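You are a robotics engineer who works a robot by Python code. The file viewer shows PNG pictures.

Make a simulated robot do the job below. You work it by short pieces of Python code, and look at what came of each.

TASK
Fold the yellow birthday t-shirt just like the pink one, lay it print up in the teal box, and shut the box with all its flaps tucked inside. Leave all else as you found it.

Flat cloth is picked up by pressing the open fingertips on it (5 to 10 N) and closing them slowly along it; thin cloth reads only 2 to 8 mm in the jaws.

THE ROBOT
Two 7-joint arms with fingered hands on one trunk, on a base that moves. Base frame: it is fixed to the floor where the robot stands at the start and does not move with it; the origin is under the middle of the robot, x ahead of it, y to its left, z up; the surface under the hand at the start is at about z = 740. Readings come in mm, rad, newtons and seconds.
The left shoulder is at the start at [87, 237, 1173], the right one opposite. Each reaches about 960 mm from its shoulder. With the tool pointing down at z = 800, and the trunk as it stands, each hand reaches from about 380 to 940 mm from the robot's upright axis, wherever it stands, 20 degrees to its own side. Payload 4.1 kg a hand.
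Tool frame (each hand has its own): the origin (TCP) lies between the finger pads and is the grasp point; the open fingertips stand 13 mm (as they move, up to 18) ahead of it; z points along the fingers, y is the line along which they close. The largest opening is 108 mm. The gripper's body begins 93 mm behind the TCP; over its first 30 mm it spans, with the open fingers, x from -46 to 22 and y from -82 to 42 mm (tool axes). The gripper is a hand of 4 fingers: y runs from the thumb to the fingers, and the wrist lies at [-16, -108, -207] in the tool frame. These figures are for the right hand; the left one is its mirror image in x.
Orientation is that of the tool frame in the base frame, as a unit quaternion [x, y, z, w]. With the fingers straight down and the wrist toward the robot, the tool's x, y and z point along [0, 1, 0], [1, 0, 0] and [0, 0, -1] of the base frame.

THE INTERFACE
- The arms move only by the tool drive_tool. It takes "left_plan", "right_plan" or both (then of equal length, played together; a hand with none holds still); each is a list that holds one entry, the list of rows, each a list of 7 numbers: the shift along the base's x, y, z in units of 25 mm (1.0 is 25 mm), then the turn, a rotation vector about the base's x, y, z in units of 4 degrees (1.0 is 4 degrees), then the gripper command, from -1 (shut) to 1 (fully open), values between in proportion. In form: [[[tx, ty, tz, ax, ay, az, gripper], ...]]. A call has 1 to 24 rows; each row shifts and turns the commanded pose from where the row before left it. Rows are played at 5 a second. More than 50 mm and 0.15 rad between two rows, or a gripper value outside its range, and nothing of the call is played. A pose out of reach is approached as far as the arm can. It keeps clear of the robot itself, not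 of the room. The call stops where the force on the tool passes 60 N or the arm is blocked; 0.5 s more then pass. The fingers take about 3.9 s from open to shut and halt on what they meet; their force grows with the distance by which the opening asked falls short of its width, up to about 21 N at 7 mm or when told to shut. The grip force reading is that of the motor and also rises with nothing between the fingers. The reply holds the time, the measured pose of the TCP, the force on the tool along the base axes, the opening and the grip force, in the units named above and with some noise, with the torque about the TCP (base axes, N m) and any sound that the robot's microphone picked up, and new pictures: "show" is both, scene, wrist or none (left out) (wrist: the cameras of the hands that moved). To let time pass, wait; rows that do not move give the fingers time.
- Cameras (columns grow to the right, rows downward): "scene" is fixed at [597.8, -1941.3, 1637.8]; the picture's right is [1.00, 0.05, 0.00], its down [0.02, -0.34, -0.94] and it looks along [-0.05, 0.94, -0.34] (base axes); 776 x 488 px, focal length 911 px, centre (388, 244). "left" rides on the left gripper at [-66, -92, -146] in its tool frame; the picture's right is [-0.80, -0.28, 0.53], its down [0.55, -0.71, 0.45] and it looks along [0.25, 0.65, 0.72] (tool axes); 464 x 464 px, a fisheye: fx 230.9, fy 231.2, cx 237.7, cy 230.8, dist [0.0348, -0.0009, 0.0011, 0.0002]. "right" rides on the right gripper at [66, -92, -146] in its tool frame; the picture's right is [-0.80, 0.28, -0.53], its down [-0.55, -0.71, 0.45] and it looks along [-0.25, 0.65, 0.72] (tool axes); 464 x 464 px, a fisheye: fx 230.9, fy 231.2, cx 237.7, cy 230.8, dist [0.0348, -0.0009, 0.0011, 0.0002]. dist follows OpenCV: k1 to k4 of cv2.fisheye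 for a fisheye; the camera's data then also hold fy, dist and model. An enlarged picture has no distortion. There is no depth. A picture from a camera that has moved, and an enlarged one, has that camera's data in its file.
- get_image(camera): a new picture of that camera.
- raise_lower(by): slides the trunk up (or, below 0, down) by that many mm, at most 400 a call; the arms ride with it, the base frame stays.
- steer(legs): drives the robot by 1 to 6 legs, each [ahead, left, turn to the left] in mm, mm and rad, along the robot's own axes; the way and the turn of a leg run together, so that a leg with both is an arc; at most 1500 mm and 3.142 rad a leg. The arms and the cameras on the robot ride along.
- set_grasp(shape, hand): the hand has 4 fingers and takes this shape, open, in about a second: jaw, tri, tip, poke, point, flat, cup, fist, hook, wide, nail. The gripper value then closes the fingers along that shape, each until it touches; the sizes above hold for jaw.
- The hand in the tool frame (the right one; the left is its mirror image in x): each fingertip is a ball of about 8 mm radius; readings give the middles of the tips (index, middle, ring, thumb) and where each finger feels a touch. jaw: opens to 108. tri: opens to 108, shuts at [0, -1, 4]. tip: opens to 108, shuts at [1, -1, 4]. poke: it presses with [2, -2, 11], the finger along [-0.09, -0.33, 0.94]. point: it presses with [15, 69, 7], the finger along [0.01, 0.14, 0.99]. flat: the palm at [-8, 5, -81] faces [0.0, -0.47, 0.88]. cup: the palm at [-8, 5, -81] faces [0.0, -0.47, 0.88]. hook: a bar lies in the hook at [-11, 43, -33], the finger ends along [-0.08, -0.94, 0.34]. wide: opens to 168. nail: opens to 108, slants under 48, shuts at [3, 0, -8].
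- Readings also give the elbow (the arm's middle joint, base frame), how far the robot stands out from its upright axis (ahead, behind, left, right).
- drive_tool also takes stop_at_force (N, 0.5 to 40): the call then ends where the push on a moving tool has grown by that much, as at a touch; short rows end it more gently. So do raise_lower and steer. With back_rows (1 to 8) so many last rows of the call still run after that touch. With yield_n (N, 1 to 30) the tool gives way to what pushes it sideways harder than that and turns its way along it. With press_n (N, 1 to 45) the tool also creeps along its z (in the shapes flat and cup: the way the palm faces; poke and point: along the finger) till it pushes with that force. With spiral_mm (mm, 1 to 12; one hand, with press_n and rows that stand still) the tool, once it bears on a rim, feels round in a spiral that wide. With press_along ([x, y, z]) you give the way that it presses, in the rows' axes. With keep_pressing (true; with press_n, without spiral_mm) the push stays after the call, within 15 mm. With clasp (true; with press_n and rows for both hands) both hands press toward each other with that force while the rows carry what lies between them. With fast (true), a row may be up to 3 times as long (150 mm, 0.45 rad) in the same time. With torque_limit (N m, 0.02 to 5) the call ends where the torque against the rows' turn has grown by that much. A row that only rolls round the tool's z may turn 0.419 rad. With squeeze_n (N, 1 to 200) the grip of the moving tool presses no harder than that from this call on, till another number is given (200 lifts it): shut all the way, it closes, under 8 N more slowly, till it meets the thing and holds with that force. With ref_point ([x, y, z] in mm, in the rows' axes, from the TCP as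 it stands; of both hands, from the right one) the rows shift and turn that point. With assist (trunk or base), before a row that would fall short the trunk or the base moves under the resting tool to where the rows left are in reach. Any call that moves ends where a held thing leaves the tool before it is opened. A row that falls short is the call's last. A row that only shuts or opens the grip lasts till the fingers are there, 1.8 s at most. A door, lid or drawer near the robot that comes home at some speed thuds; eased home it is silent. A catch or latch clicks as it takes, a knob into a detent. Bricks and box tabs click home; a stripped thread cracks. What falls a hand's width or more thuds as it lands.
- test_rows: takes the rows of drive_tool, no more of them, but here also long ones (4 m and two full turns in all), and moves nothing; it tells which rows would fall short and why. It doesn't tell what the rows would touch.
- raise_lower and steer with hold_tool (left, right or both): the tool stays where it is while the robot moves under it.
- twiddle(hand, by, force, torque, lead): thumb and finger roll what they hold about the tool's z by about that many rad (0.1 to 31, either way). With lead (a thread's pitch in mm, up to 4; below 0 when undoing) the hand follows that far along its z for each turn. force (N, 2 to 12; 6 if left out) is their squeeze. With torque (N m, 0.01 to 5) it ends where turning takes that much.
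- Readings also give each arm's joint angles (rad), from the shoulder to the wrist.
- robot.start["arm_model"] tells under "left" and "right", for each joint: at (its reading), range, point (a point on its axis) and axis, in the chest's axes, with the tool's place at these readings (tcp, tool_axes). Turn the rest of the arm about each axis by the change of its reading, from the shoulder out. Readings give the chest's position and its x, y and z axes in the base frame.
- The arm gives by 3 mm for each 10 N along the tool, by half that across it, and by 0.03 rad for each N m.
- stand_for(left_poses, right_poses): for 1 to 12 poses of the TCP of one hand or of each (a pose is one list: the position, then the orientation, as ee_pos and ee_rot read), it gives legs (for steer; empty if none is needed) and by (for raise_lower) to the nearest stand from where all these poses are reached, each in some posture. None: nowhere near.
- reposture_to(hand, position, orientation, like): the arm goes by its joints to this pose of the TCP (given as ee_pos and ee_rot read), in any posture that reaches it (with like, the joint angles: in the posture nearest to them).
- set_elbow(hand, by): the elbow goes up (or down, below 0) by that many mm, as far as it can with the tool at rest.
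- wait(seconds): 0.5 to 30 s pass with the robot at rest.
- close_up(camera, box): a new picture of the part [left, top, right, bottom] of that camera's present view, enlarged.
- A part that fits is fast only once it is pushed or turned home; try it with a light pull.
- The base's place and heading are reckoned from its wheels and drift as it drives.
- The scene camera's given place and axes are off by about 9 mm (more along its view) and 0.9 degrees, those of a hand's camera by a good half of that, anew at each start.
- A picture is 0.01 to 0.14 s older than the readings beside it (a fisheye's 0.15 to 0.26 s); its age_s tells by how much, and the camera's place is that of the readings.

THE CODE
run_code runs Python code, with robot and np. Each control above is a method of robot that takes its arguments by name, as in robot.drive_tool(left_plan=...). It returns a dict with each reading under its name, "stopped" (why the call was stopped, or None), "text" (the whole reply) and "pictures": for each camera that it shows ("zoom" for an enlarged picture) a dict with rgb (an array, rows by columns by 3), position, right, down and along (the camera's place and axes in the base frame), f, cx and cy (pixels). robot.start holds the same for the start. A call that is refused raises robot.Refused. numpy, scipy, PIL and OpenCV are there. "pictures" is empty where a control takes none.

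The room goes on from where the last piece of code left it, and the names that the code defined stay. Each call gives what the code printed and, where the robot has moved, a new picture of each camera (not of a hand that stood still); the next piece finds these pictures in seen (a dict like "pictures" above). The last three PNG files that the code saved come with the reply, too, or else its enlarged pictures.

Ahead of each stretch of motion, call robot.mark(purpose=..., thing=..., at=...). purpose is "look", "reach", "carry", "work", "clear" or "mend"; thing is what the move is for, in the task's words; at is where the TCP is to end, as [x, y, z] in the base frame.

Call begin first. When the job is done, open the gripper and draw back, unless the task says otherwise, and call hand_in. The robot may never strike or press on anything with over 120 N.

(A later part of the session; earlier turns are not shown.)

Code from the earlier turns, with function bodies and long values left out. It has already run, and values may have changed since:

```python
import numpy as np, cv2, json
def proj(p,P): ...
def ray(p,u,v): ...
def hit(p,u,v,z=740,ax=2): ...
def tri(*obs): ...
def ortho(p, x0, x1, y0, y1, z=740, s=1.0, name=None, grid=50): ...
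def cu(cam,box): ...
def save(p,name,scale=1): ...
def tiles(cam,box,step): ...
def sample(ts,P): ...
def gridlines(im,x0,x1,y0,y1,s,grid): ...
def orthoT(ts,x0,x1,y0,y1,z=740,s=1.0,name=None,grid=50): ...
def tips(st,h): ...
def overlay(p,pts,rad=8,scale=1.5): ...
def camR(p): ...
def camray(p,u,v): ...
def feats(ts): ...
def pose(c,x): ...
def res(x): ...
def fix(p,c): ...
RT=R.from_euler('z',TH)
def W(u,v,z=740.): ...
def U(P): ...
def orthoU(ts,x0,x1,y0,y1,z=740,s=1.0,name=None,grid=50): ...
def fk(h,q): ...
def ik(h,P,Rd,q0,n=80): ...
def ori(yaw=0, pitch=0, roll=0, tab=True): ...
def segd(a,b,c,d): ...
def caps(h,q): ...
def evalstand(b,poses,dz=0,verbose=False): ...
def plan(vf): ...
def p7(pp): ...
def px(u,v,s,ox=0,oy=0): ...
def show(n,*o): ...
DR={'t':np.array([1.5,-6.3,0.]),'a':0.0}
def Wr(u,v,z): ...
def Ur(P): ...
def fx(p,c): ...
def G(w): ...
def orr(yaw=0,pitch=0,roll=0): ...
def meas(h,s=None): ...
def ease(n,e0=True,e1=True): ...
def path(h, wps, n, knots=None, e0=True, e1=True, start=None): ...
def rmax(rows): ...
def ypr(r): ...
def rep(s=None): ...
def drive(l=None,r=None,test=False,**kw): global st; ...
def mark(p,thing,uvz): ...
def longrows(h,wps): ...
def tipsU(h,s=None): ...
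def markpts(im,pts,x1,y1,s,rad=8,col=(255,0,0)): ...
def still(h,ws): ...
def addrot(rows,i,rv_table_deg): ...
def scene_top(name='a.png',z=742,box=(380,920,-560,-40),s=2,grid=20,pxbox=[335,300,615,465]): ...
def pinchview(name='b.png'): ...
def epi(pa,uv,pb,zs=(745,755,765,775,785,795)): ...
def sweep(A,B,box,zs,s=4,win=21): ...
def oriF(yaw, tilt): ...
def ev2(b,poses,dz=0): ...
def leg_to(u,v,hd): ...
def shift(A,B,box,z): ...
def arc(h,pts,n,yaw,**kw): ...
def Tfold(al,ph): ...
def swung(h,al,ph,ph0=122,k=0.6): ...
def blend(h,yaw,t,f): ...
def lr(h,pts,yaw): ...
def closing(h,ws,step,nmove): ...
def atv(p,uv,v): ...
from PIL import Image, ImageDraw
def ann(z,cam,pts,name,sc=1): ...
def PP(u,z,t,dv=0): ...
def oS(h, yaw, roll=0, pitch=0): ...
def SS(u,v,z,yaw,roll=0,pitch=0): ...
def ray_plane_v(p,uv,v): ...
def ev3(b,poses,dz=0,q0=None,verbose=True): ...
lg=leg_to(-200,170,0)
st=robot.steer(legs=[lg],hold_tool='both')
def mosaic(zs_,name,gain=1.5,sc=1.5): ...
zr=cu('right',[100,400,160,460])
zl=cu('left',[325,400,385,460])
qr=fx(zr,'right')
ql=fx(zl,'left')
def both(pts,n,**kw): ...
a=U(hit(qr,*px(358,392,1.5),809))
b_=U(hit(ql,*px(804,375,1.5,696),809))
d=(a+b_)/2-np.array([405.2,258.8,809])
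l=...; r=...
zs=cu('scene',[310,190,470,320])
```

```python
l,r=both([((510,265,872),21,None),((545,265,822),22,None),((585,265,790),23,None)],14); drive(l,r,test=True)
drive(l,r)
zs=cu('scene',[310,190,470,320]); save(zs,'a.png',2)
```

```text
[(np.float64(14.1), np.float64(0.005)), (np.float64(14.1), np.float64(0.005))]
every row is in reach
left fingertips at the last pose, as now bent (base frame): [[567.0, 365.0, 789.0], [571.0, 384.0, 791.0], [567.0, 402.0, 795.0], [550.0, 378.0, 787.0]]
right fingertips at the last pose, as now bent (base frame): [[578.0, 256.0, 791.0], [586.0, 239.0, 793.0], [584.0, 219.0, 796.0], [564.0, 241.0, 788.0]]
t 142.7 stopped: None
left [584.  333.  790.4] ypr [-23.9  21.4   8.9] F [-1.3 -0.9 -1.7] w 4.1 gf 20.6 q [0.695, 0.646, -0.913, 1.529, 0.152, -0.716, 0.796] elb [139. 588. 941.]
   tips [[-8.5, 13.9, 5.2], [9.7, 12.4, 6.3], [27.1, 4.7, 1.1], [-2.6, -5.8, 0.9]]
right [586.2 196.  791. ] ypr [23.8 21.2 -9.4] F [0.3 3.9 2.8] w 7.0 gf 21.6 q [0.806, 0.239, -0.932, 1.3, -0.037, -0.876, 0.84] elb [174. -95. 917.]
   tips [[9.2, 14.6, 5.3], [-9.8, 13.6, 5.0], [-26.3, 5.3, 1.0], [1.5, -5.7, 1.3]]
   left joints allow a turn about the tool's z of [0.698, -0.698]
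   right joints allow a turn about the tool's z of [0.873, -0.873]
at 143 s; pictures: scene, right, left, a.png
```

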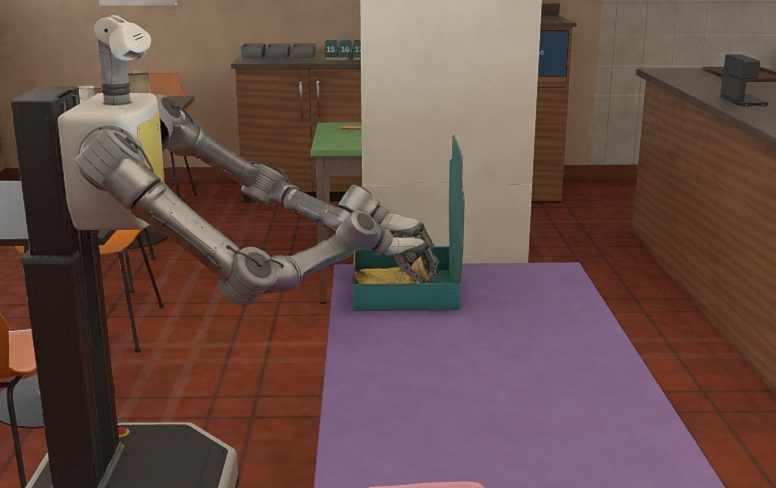

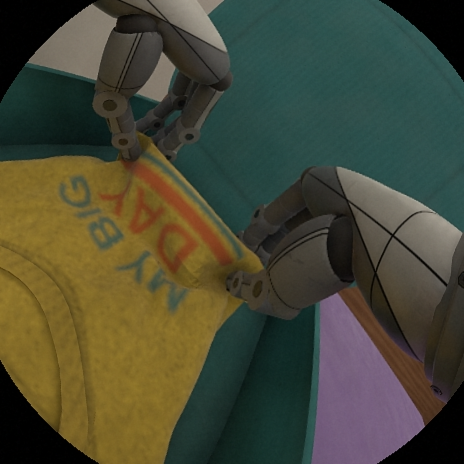

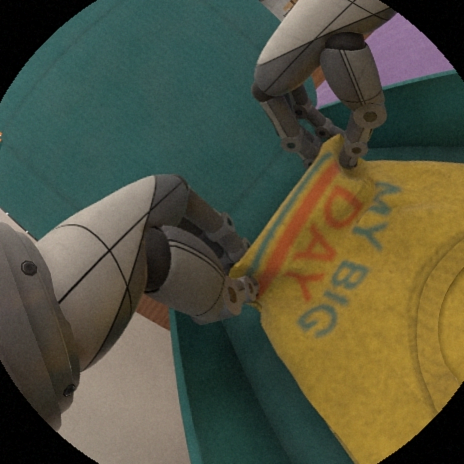

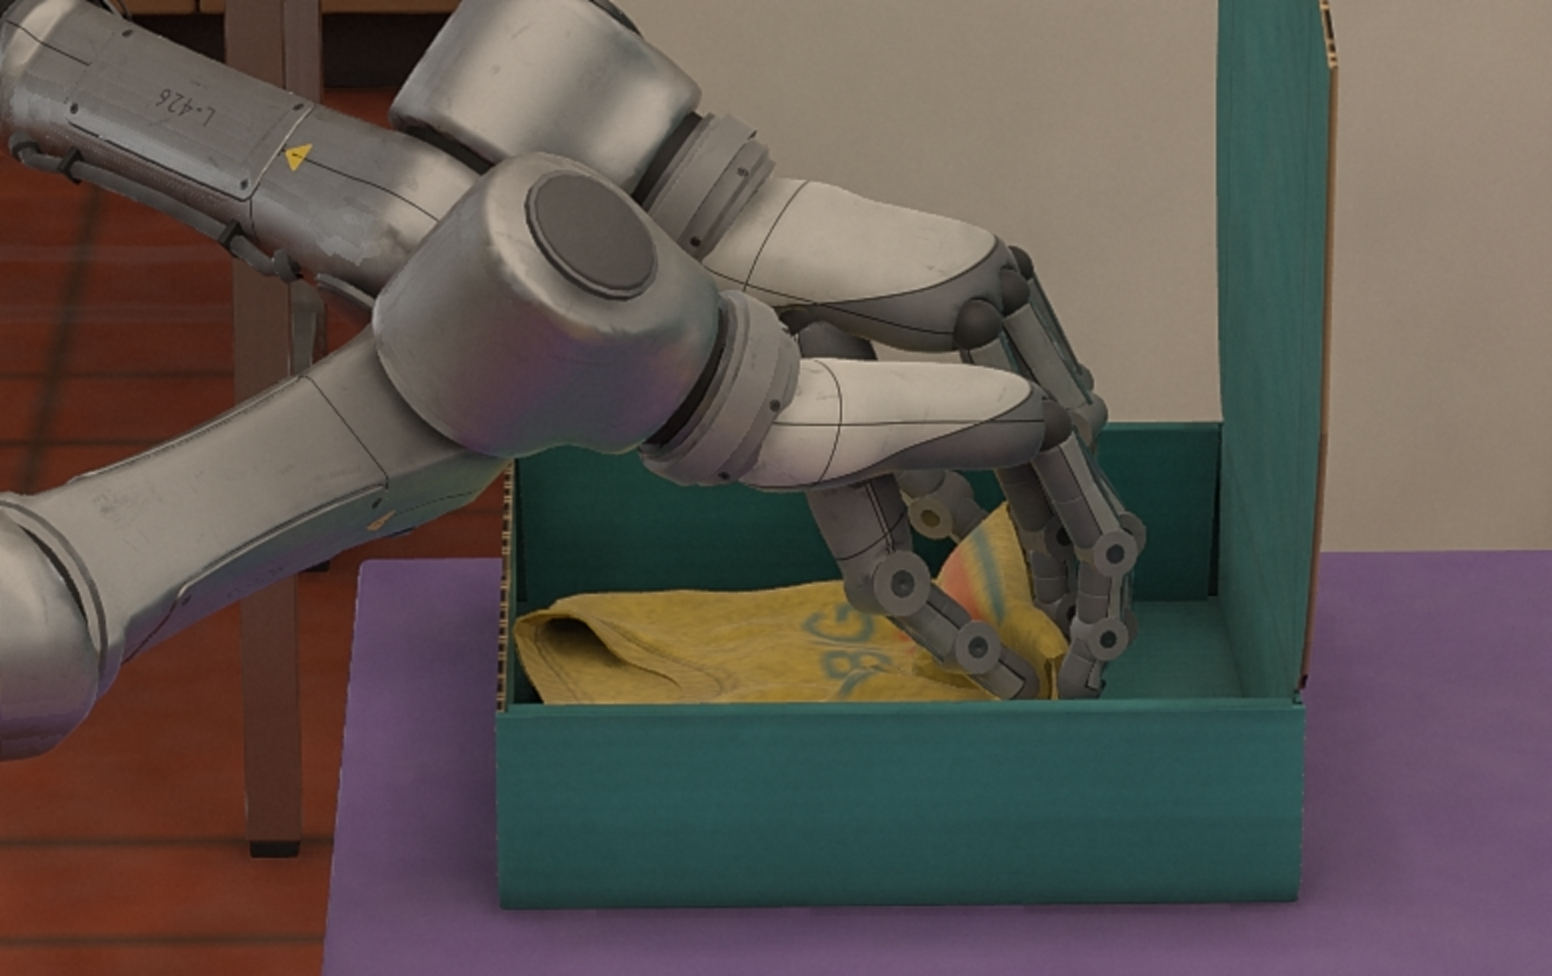

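```python
l,r=both([((604,264,778),19,None),((615,263,770),15,None)],7); drive(l,r,test=True)
drive(l,r)
zs=cu('scene',[330,220,470,320]); save(zs,'a.png',2)
```

```text
[(np.float64(7.6), np.float64(0.027)), (np.float64(7.7), np.float64(0.027))]
every row is in reach
left fingertips at the last pose, as now bent (base frame): [[596.0, 366.0, 767.0], [601.0, 384.0, 768.0], [597.0, 403.0, 773.0], [580.0, 378.0, 767.0]]
right fingertips at the last pose, as now bent (base frame): [[609.0, 257.0, 769.0], [617.0, 239.0, 771.0], [615.0, 220.0, 774.0], [594.0, 242.0, 769.0]]
t 146.7 stopped: None
left [613.8 330.9 769.8] ypr [-22.6  13.9   5.7] F [-1.6 -0.7 -0.1] w 4.1 gf 20.5 q [0.829, 0.609, -0.988, 1.353, 0.414, -0.712, 0.696] elb [176. 564. 969.]
   tips [[-8.5, 13.9, 5.2], [9.7, 12.4, 6.3], [27.1, 4.7, 1.1], [-2.6, -5.8, 0.9]]
right [617.  194.2 771.6] ypr [22.6 14.2 -5.5] F [-1.3  4.   2.9] w 6.7 gf 20.9 q [0.915, 0.202, -0.93, 1.098, 0.209, -0.826, 0.738] elb [200. -71. 947.]
   tips [[9.2, 14.6, 5.3], [-9.8, 13.6, 5.0], [-26.3, 5.3, 1.0], [1.5, -5.7, 1.3]]
   left joints allow a turn about the tool's z of [0.524, -0.698]
   right joints allow a turn about the tool's z of [0.873, -0.698]
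at 147 s; pictures: scene, right, left, a.png
```

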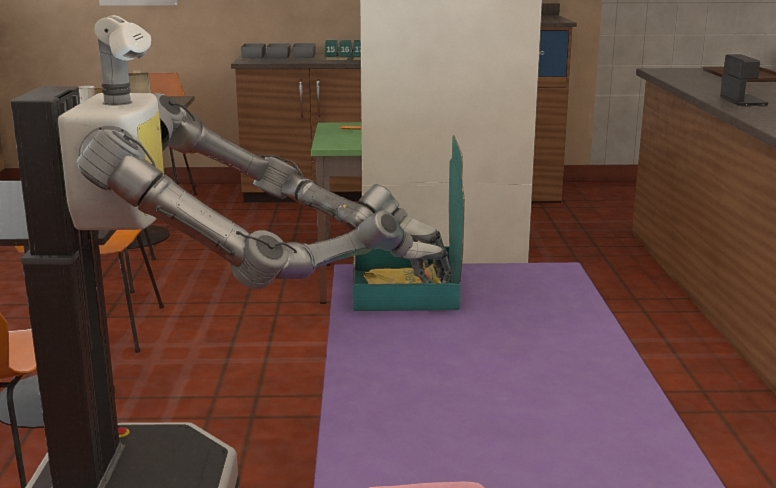

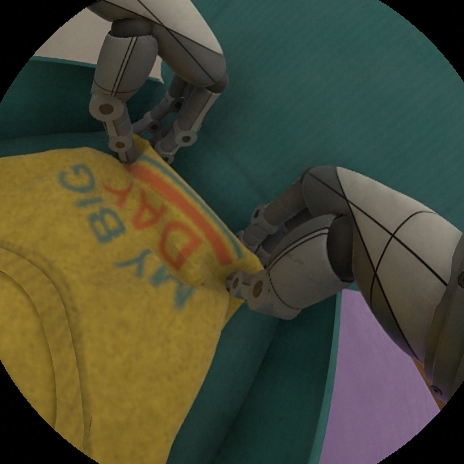

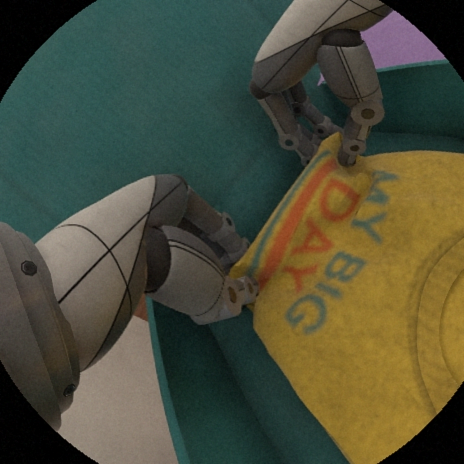

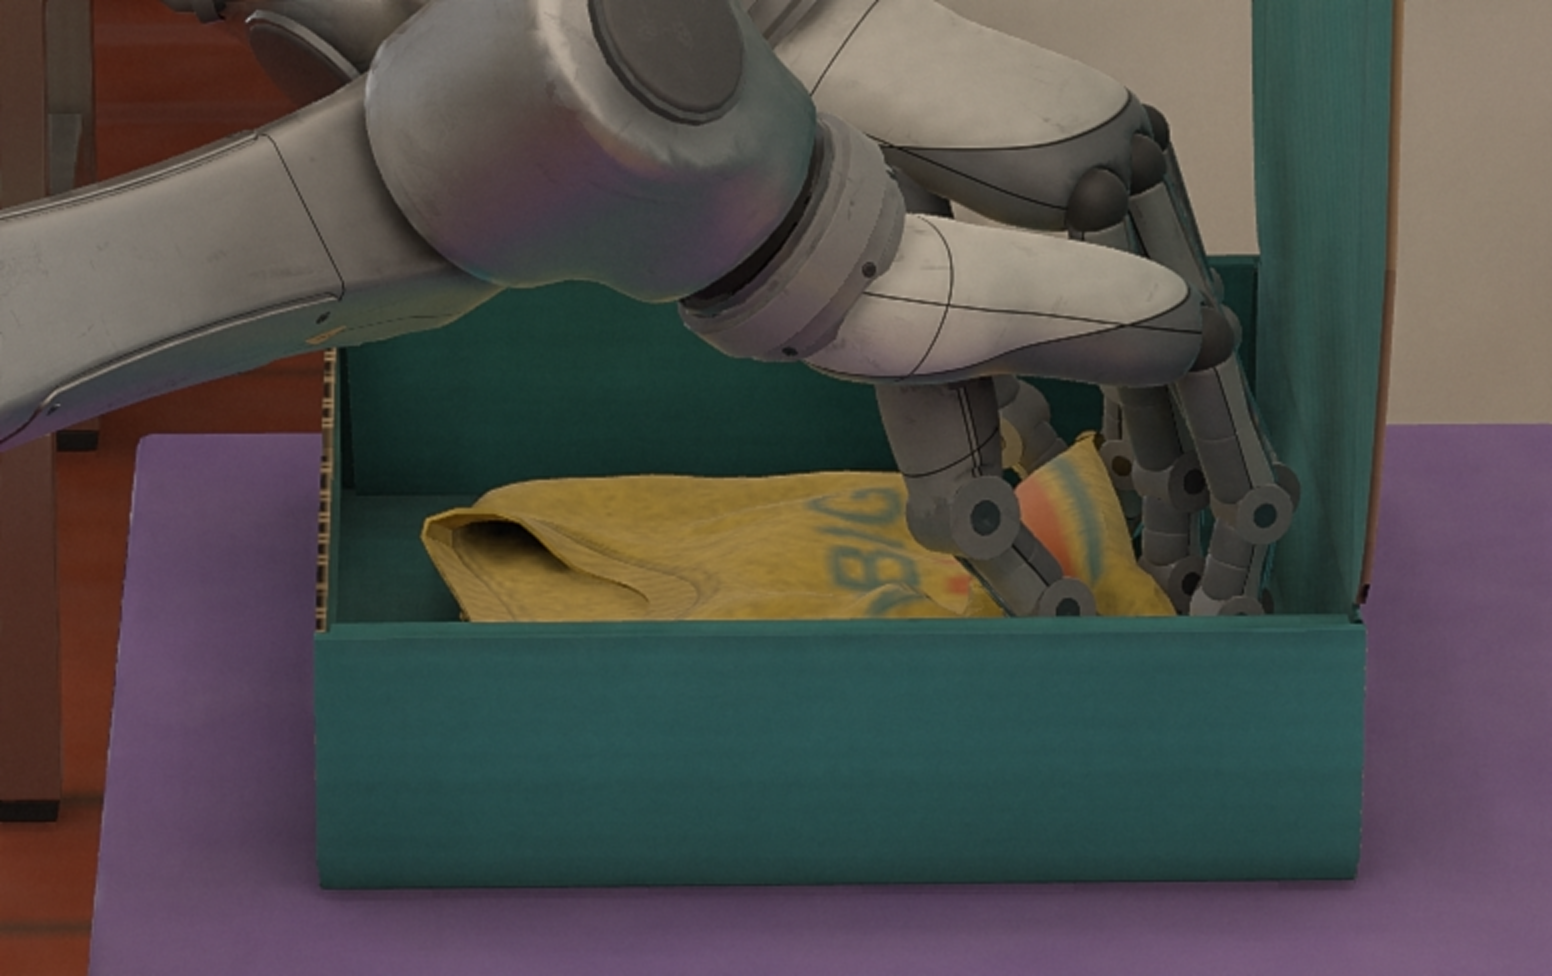

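```python
qs=fx(zs,'scene')
for nm,uv,v in [('front bot',(321,887),113),('back bot',(1357,878),113),('finger front',(1298,487),200),('finger ring',(1291,514),172),('collar',(424,520),290),('lid@L',(1258,258),395),('ridge',(1093,433),345)]:
    print(nm,np.round(ray_plane_v(qs,px(*uv,2),v),1))
print(tipsU('right'),tipsU('left'))
```

```text
front bot [407.5 113.  740.3]
back bot [672.7 113.  739.8]
finger front [663.9 200.  814.2]
finger ring [659.4 172.  817.2]
collar [434.  290.  773.1]
lid@L [670.6 395.  810.2]
ridge [620.8 345.  776.3]
[[628.139 208.182 769.198]
 [634.031 190.179 771.013]
 [631.517 171.754 774.381]
 [611.707 193.444 768.812]] [[624.541 317.838 767.297]
 [630.043 335.283 767.634]
 [628.069 354.299 772.488]
 [607.902 330.665 767.285]]
at 147 s; pictures: none, as the robot has not moved
```

```python
mark('clear','yellow birthday t-shirt',(606,195,860))
def bothrows(P,ws,tl):
    out={}
    for h,s,yw in(('left',1,-22),('right',-1,22)):
        p,r_=meas(h); rows=[]
        for (u,v,z),w,t in zip(P,ws,tl):
            q=Wr(u-1.5*s,v+68.5*s,z+(1 if s<0 else 0)); o=oriF(yw,t)
            rows.append([float(a) for a in np.r_[(q-p)/25,np.degrees((o*r_.inv()).as_rotvec())/4,G(w)]]); p,r_=q,o
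        out[h]=rows
    return out['left'],out['right']
P=[(615,263,770),(614,263,770),(612,263,770.5),(610,263,771),(609,263,773),(608,263,778),(608,263,788),(608,263,802),(608,263,820),(607,263,840),(606,263,858),(605,263,870)]
l,r=bothrows(P,[10,15,20,25,26,26,26,26,26,26,26,26],[15,15,15,15,15,15,16,16,17,17,18,18])
drive(l,r)
zs=cu('scene',[330,220,470,320]); save(zs,'a.png',2)
```

```text
t 149.6 stopped: None
left [603.  332.1 870.2] ypr [-22.9  16.5   7.4] F [-0.7 -1.4 -2.6] w 25.2 gf 0.0 q [0.883, 0.724, -0.944, 1.592, 0.445, -0.88, 0.735] elb [ 180.  597. 1007.]
   tips [[-7.5, 19.7, 4.9], [10.3, 21.2, 4.7], [26.5, 20.5, 0.9], [0.8, -22.6, 2.6]]
right [606.9 194.3 870.3] ypr [22.9 16.6 -6.8] F [-0.9  1.3  0.3] w 24.1 gf 0.0 q [0.962, 0.281, -0.887, 1.354, 0.239, -1.037, 0.737] elb [214. -97. 971.]
   tips [[8.4, 21.4, 3.8], [-10.4, 20.8, 3.8], [-27.2, 20.9, 1.1], [-1.1, -20.9, 3.5]]
   left joints allow a turn about the tool's z of [1.92, -0.698]
   right joints allow a turn about the tool's z of [0.873, -1.571]
at 150 s; pictures: scene, right, left, a.png
```

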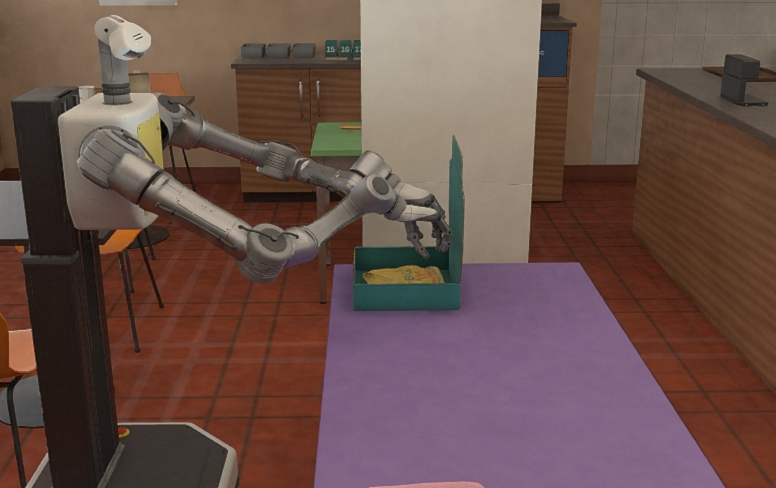

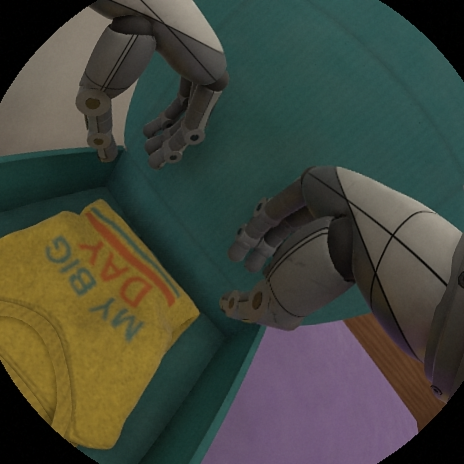

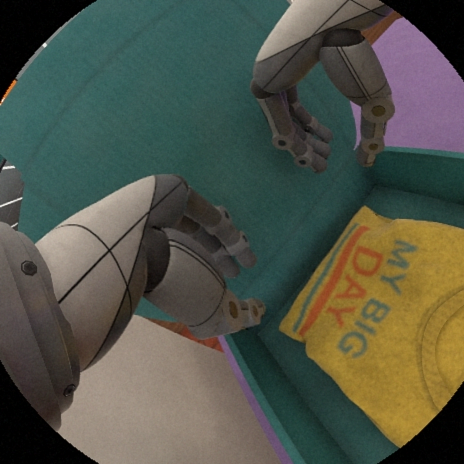

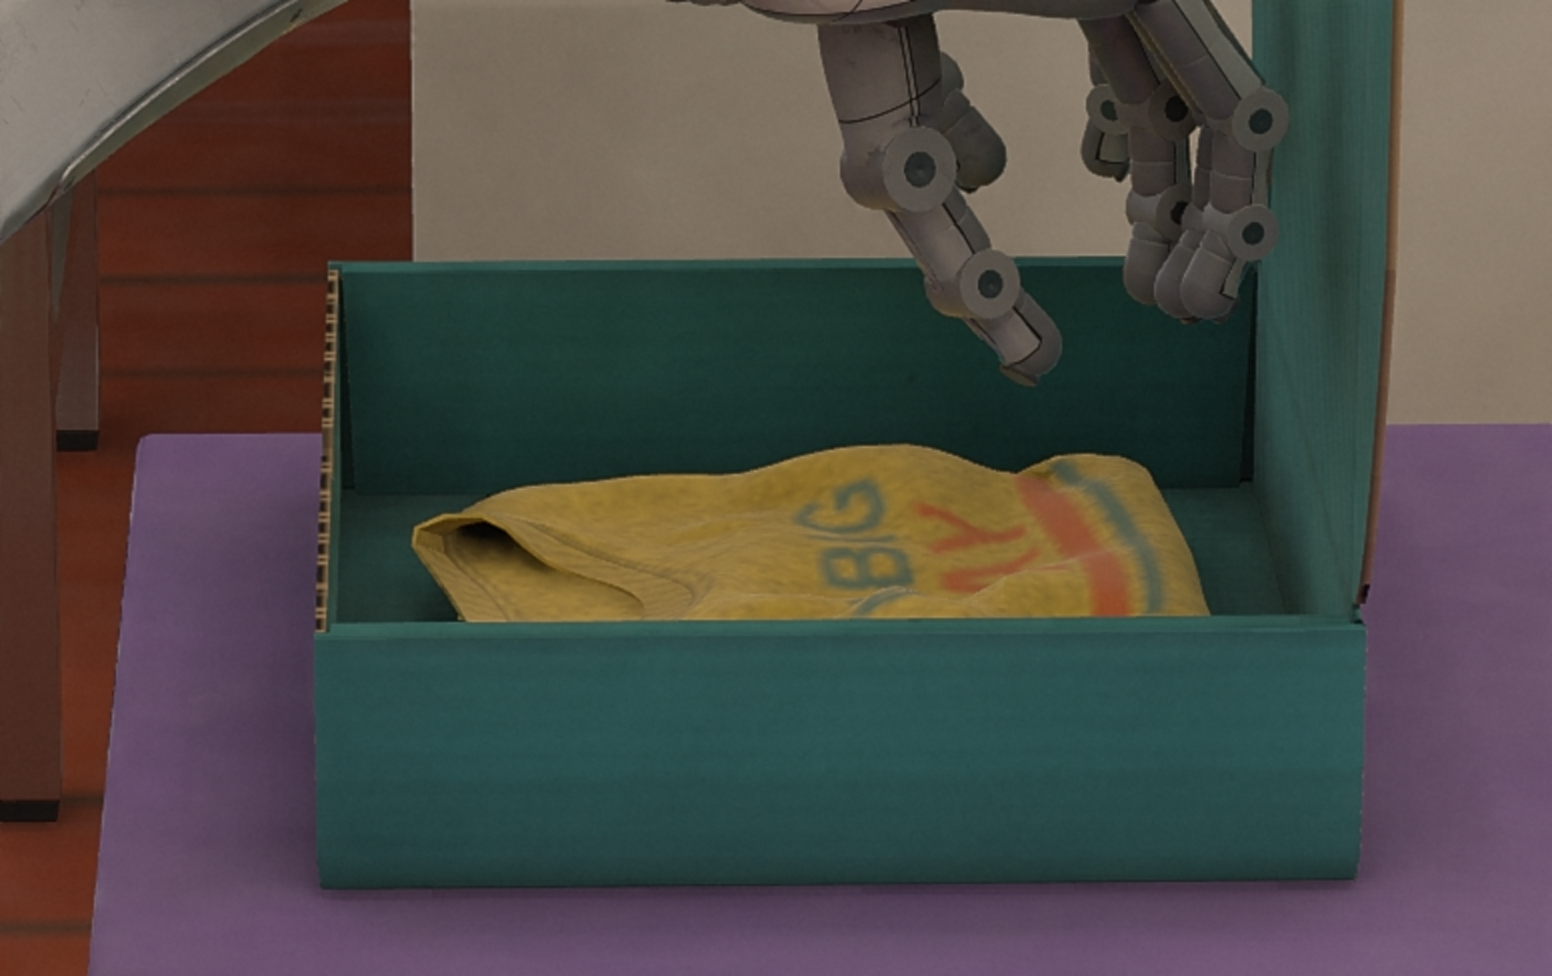

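```python
TL=fx(tiles('left',[240,140,464,464],110),'left'); TR=fx(tiles('right',[0,140,260,464],110),'right')
oL=orthoU(TL,400,690,100,420,z=762,s=3,name='a.png',grid=20); oR=orthoU(TR,400,690,100,420,z=762,s=3,name='b.png',grid=20)
zR=cu('right',[0,190,230,464]); zL=cu('left',[260,190,464,464]); mosaic([zL,zR],'c.png',1.4,2)
```

```text
at 150 s; pictures: a.png, b.png, c.png
```

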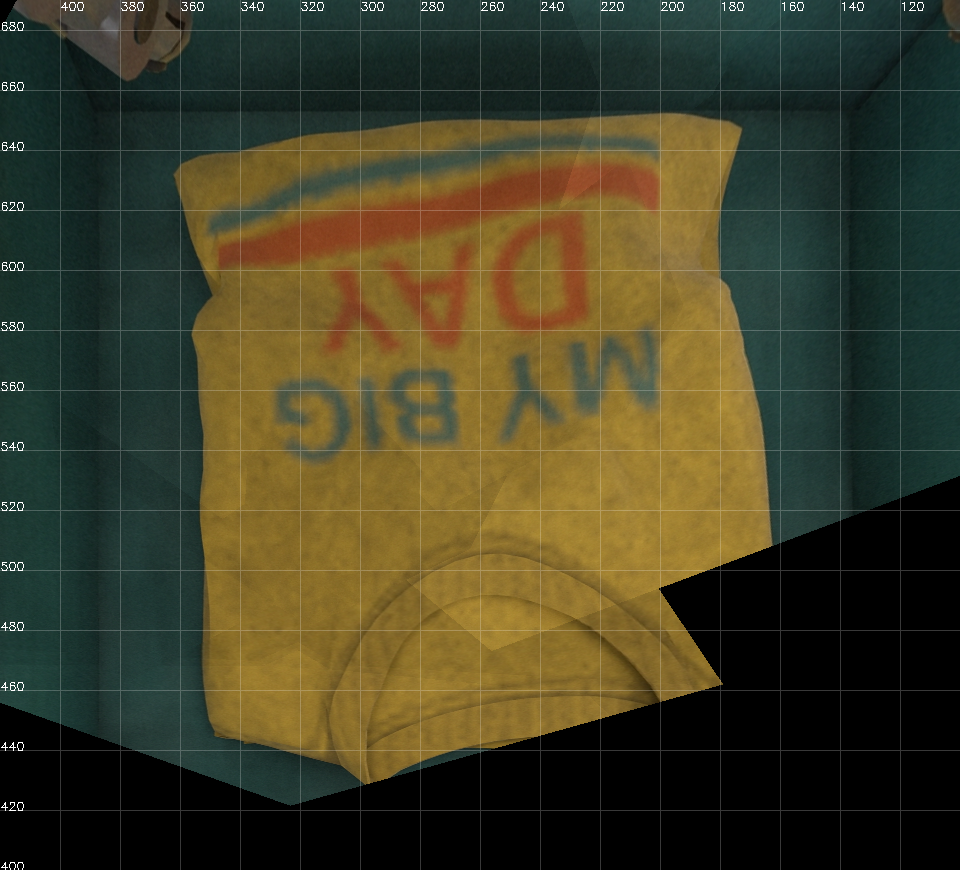

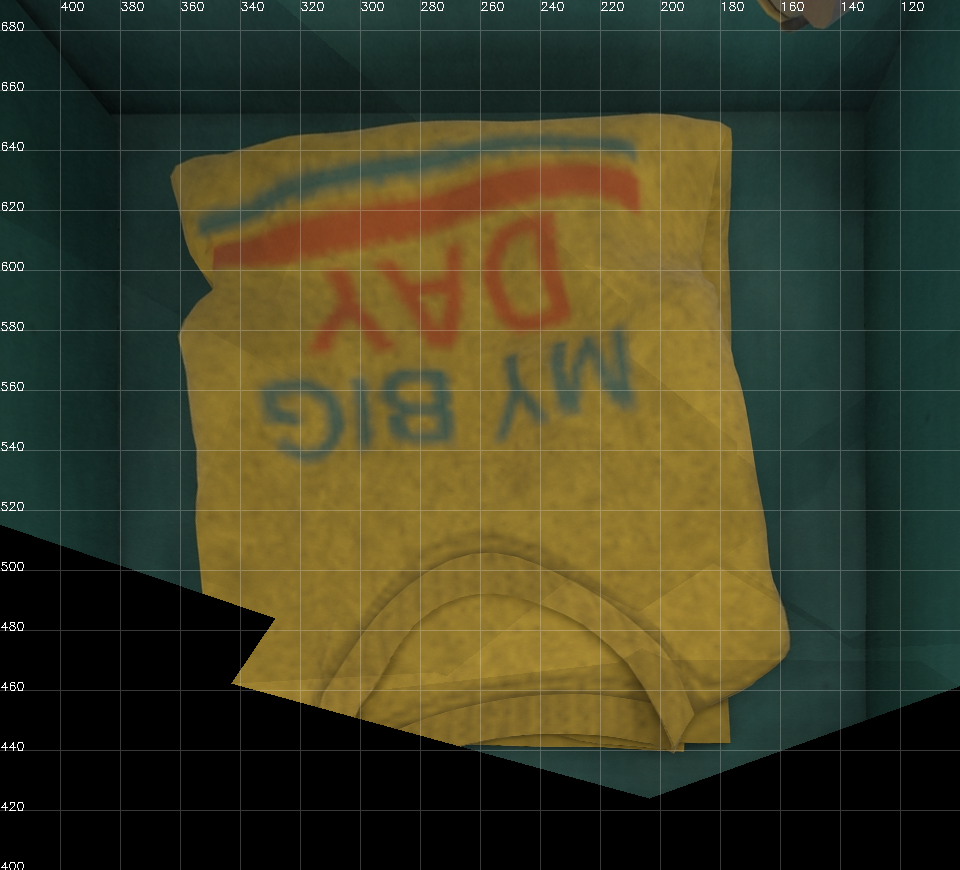

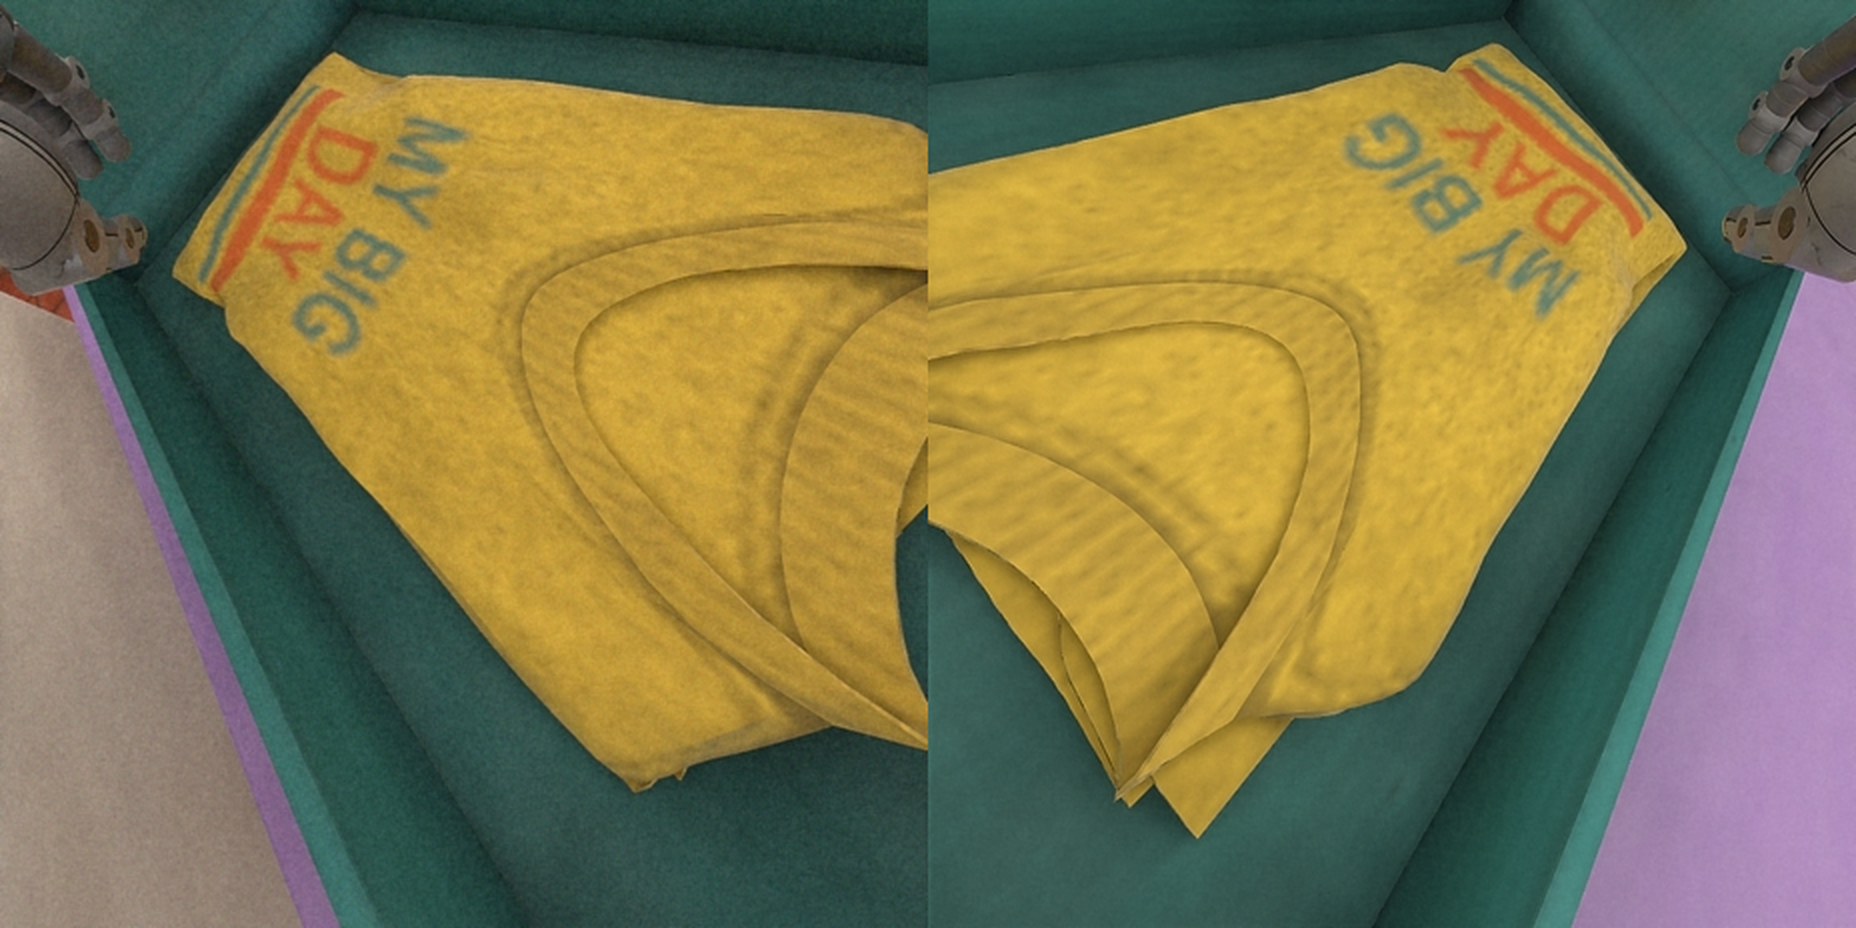

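```python
zs=cu('scene',[430,125,490,320]); qs=fx(zs,'scene'); save(qs,'c.png',2)
```

```text
at 150 s; pictures: c.png
```

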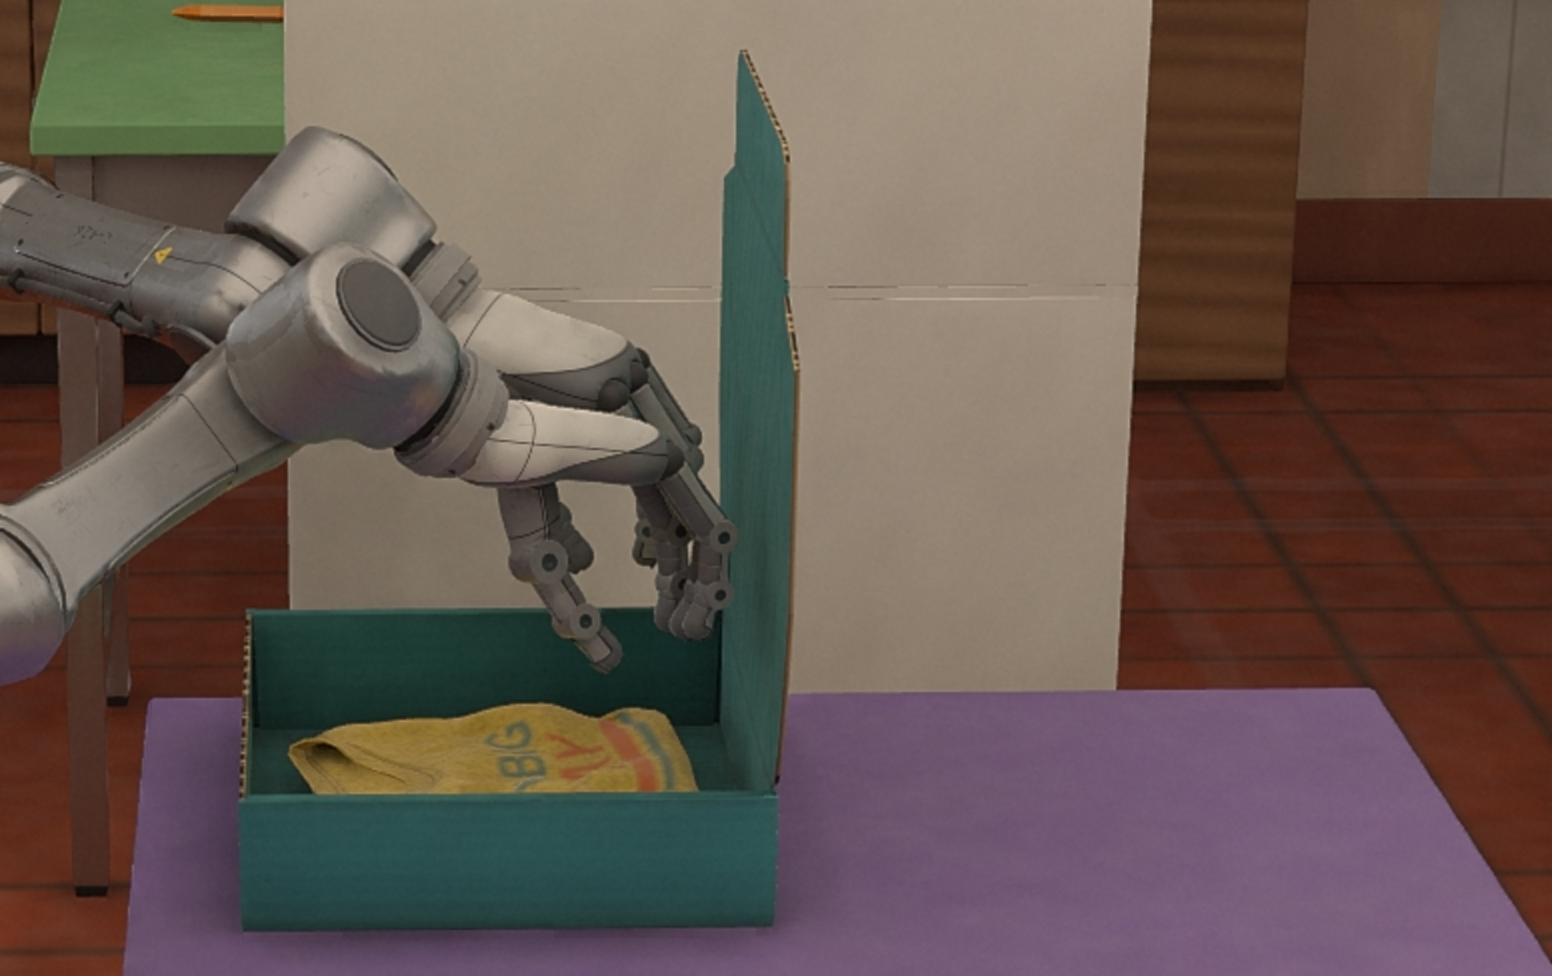

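```python
def lidview(ts,theta=90,hinge=(671,809),s0=-70,s1=340,v0=40,v1=480,s=2,name=None,grid=20,gain=1.6):
    if isinstance(ts,dict): ts=[ts]
    ss=s1-np.arange(int((s1-s0)*s))/s; ys=v1-np.arange(int((v1-v0)*s))/s
    S,Y=np.meshgrid(ss,ys,indexing='ij'); t=np.radians(theta)
    P=np.stack([hinge[0]-S*np.cos(t),Y,hinge[1]+S*np.sin(t)],-1)@RT.as_matrix().T
    im=np.clip(sample(ts,P)*gain,0,255).astype(np.uint8)
    if grid: im=gridlines(im,s0,s1,v0,v1,s,grid)
    if name: Image.fromarray(im).save(name)
    return im
TL=fx(tiles('left',[0,0,464,400],140),'left'); TR=fx(tiles('right',[0,0,464,400],140),'right')
a=lidview(TL); b_=lidview(TR); Image.fromarray(np.hstack([a,b_])).save('a.png')
for nm,uv,v in [('R outer top',(797,372),66),('R inner top',(787,297),123),('R flap low',(792,610),66),('L outer top',(724,178),452),('L inner top',(736,167),395),('front top L',(743,50),365),('front top R',(788,158),150),('hinge R',(778,785),123)]:
    print(nm,np.round(ray_plane_v(qs,px(*uv,2),v),1))
```

```text
R outer top [ 671.5   66.  1041. ]
R inner top [ 672.1  123.  1061.9]
R flap low [672.2  66.  923.1]
L outer top [ 671.4  452.  1040. ]
L inner top [ 672.4  395.  1059.9]
front top L [ 671.8  365.  1130. ]
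front top R [ 673.7  150.  1123.5]
hinge R [674.  123.  811.4]
at 150 s; pictures: a.png
```

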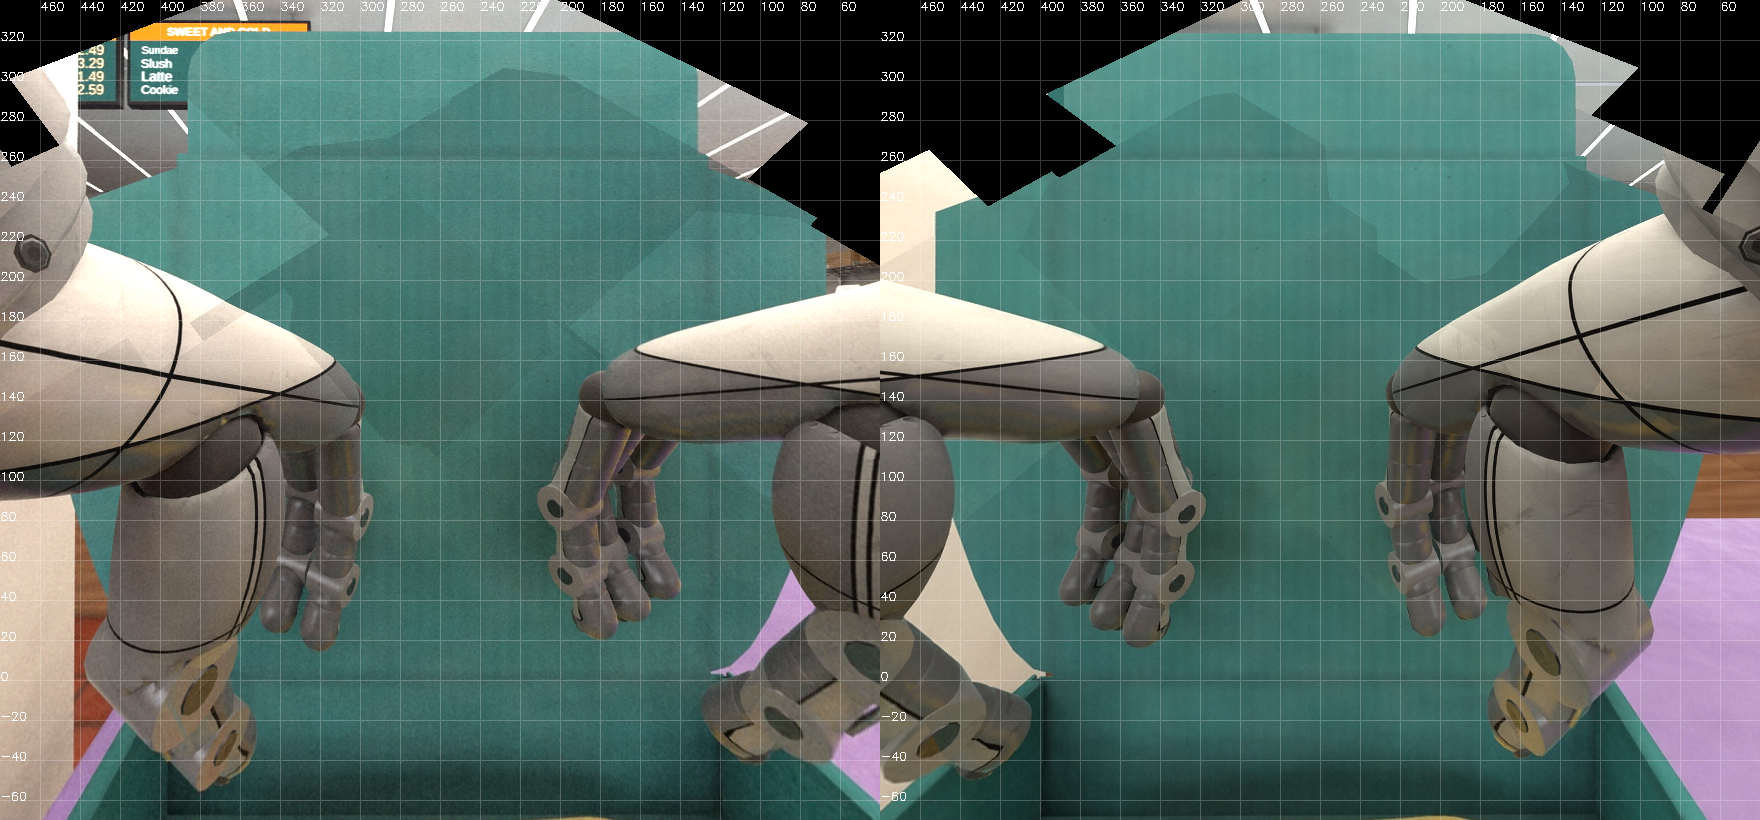

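```python
B=(-200.6,169.4,0)
CR=np.array([672.,1070.])
def fl(phi,rad=38,v=235,c=CR): 
    a=np.radians(phi); return (c[0]-rad*np.sin(a),v,c[1]+rad*np.cos(a))
LW=((672,432,1088),oS('left',0,10,5))
poses=[('up',((600,215,1100),oS('right',10,0,17)),((600,400,1050),oS('left',10,5,12))),('over',((665,235,1155),oS('right',0,0,15)),LW),('pinch',(fl(0),oS('right',0,0,10)),LW)]+[(str(p_),(fl(p_),oS('right',0,0,p_)),LW) for p_ in (30,60,80,100)]
ev3(B,poses)
r=longrows('right',[((600,215,1100),oS('right',10,0,17))]) if False else None
```

```text
up arms 56 pillar 70 | R (0, [1.29, 0.25, -0.72, 1.4, 0.37, -1.48, 0.83], [266.0, -51.0, 1089.0]) | L (0, [1.1, 0.91, -0.79, 1.67, 0.87, -1.14, 0.76], [191.0, 637.0, 1113.0])
over arms 53 pillar 47 | R (0, [1.56, 0.12, -0.71, 0.86, 0.43, -1.36, 0.87], [267.0, 28.0, 1179.0]) | L (0, [1.32, 0.78, -0.8, 1.17, 1.07, -1.19, 0.64], [236.0, 576.0, 1164.0])
pinch arms 42 pillar 47 | R (0, [1.56, 0.08, -0.72, 0.73, 0.49, -1.3, 0.83], [262.0, 43.0, 1174.0]) | L (0, [1.32, 0.78, -0.8, 1.17, 1.07, -1.19, 0.64], [236.0, 576.0, 1164.0])
30 arms 74 pillar 47 | R (0, [1.31, 0.18, -0.82, 1.2, 0.09, -1.29, 1.08], [263.0, -21.0, 1087.0]) | L (0, [1.32, 0.78, -0.8, 1.17, 1.07, -1.19, 0.64], [236.0, 576.0, 1164.0])
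60 arms 126 pillar 47 | R (0, [1.11, 0.22, -0.98, 1.26, -0.61, -1.09, 1.51], [239.0, -59.0, 1014.0]) | L (0, [1.32, 0.78, -0.8, 1.17, 1.07, -1.19, 0.64], [236.0, 576.0, 1164.0])
80 arms 149 pillar 47 | R (0, [1.07, 0.22, -1.09, 1.06, -1.12, -1.09, 1.96], [231.0, -60.0, 998.0]) | L (0, [1.32, 0.78, -0.8, 1.17, 1.07, -1.19, 0.64], [236.0, 576.0, 1164.0])
100 arms 162 pillar 47 | R (0, [1.12, 0.12, -1.21, 0.65, -1.47, -1.31, 2.42], [230.0, -16.0, 1003.0]) | L (0, [1.32, 0.78, -0.8, 1.17, 1.07, -1.19, 0.64], [236.0, 576.0, 1164.0])
at 150 s; pictures: none, as the robot has not moved
```

```python
def lrows(h,wps,start=None):
    p,r_=start or meas(h);rows=[]
    for q,Q in wps:
        P=Wr(*q); rows.append([float(a) for a in np.r_[(P-p)/25,np.degrees((Q*r_.inv()).as_rotvec())/4,0]]);p,r_=P,Q
    return rows
VF=215
Rw=[((600,205,1100),oS('right',8,0,17)),((625,VF,1155),oS('right',0,0,17)),((668,VF,1150),oS('right',0,0,14)),(fl(0,38,VF),oS('right',0,0,10))]+[(fl(p_,38,VF),oS('right',0,0,p_)) for p_ in (20,40,60,80,100)]+[((620,VF,1030),oS('right',0,0,85)),((625,VF,1010),oS('right',0,0,70))]
Lw=[((600,400,1050),oS('left',10,5,12)),((625,432,1090),oS('left',0,10,8)),LW]+[LW]*8
t=robot.test_rows(left_plan=[lrows('left',Lw)],right_plan=[lrows('right',Rw)]); print(t['text'])
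```

```text
every row is in reach
left fingertips at the last pose, as now bent (base frame): [[656.0, 476.0, 1086.0], [656.0, 494.0, 1084.0], [655.0, 511.0, 1084.0], [614.0, 482.0, 1083.0]]
right fingertips at the last pose, as now bent (base frame): [[615.0, 273.0, 1029.0], [617.0, 254.0, 1029.0], [615.0, 237.0, 1030.0], [601.0, 262.0, 990.0]]
at 150 s; pictures: scene
```

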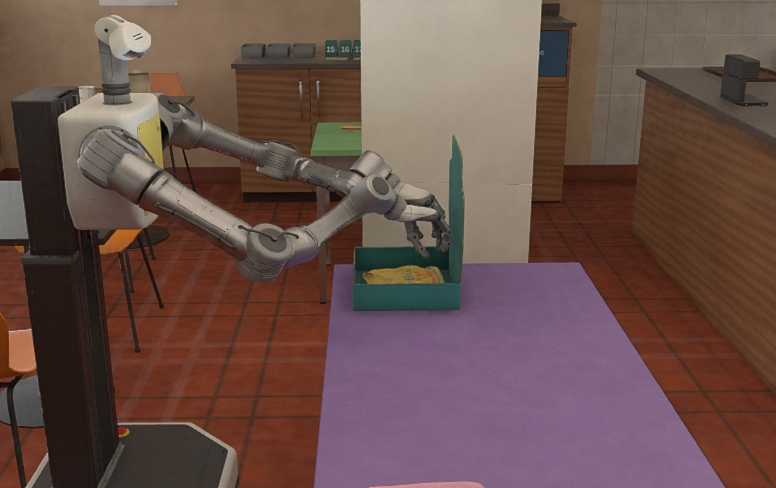

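```python
mark('reach','teal box front flap',fl(0,38,VF))
r=path('right',[((597,198,960),oS('right',17,0,18),28),((598,206,1080),oS('right',7,0,18),30),((618,213,1146),oS('right',1,0,16),30),((652,VF,1157),oS('right',0,0,14),30),((670,VF,1143),oS('right',0,0,12),30),(fl(0,38,VF),oS('right',0,0,10),26)],20)
l=path('left',[((590,365,960),oS('left',16,3,16),28),((592,410,1045),oS('left',6,8,12),30),((610,430,1085),oS('left',0,10,8),30)],20)
drive(l,r,test=True); drive(l,r)
zs=cu('scene',[400,95,520,215]); save(zs,'a.png',2)
```

```text
[(np.float64(13.4), np.float64(0.038)), (np.float64(23.1), np.float64(0.032))]
every row is in reach
left fingertips at the last pose, as now bent (base frame): [[595.0, 469.0, 1084.0], [595.0, 487.0, 1082.0], [593.0, 504.0, 1082.0], [552.0, 475.0, 1078.0]]
right fingertips at the last pose, as now bent (base frame): [[672.0, 278.0, 1108.0], [674.0, 259.0, 1108.0], [675.0, 242.0, 1111.0], [632.0, 264.0, 1102.0]]
t 154.7 stopped: None
left [ 609.7  429.7 1084.1] ypr [  0.    8.  -10.3] F [ 0.3  0.4 -1.5] w 28.1 gf 0.2 q [1.147, 0.929, -0.712, 1.593, 0.97, -1.258, 0.848] elb [ 197.  637. 1133.]
   tips [[-7.4, 21.6, 4.6], [8.3, 21.1, 4.0], [27.2, 23.1, -0.2], [1.1, -23.7, 3.6]]
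right [ 671.7  215.1 1108.8] ypr [ 0.2 10.2 -0.4] F [0.9 2.2 1.8] w 26.1 gf 0.1 q [1.511, 0.14, -0.716, 0.871, 0.478, -1.365, 0.836] elb [ 268.   14. 1162.]
   tips [[8.4, 21.4, 3.8], [-10.4, 20.8, 3.8], [-27.1, 20.2, 0.1], [-0.9, -22.2, 3.3]]
   left joints allow a turn about the tool's z of [1.396, -1.222]
   right joints allow a turn about the tool's z of [0.524, -0.873]
at 155 s; pictures: scene, right, left, a.png
```

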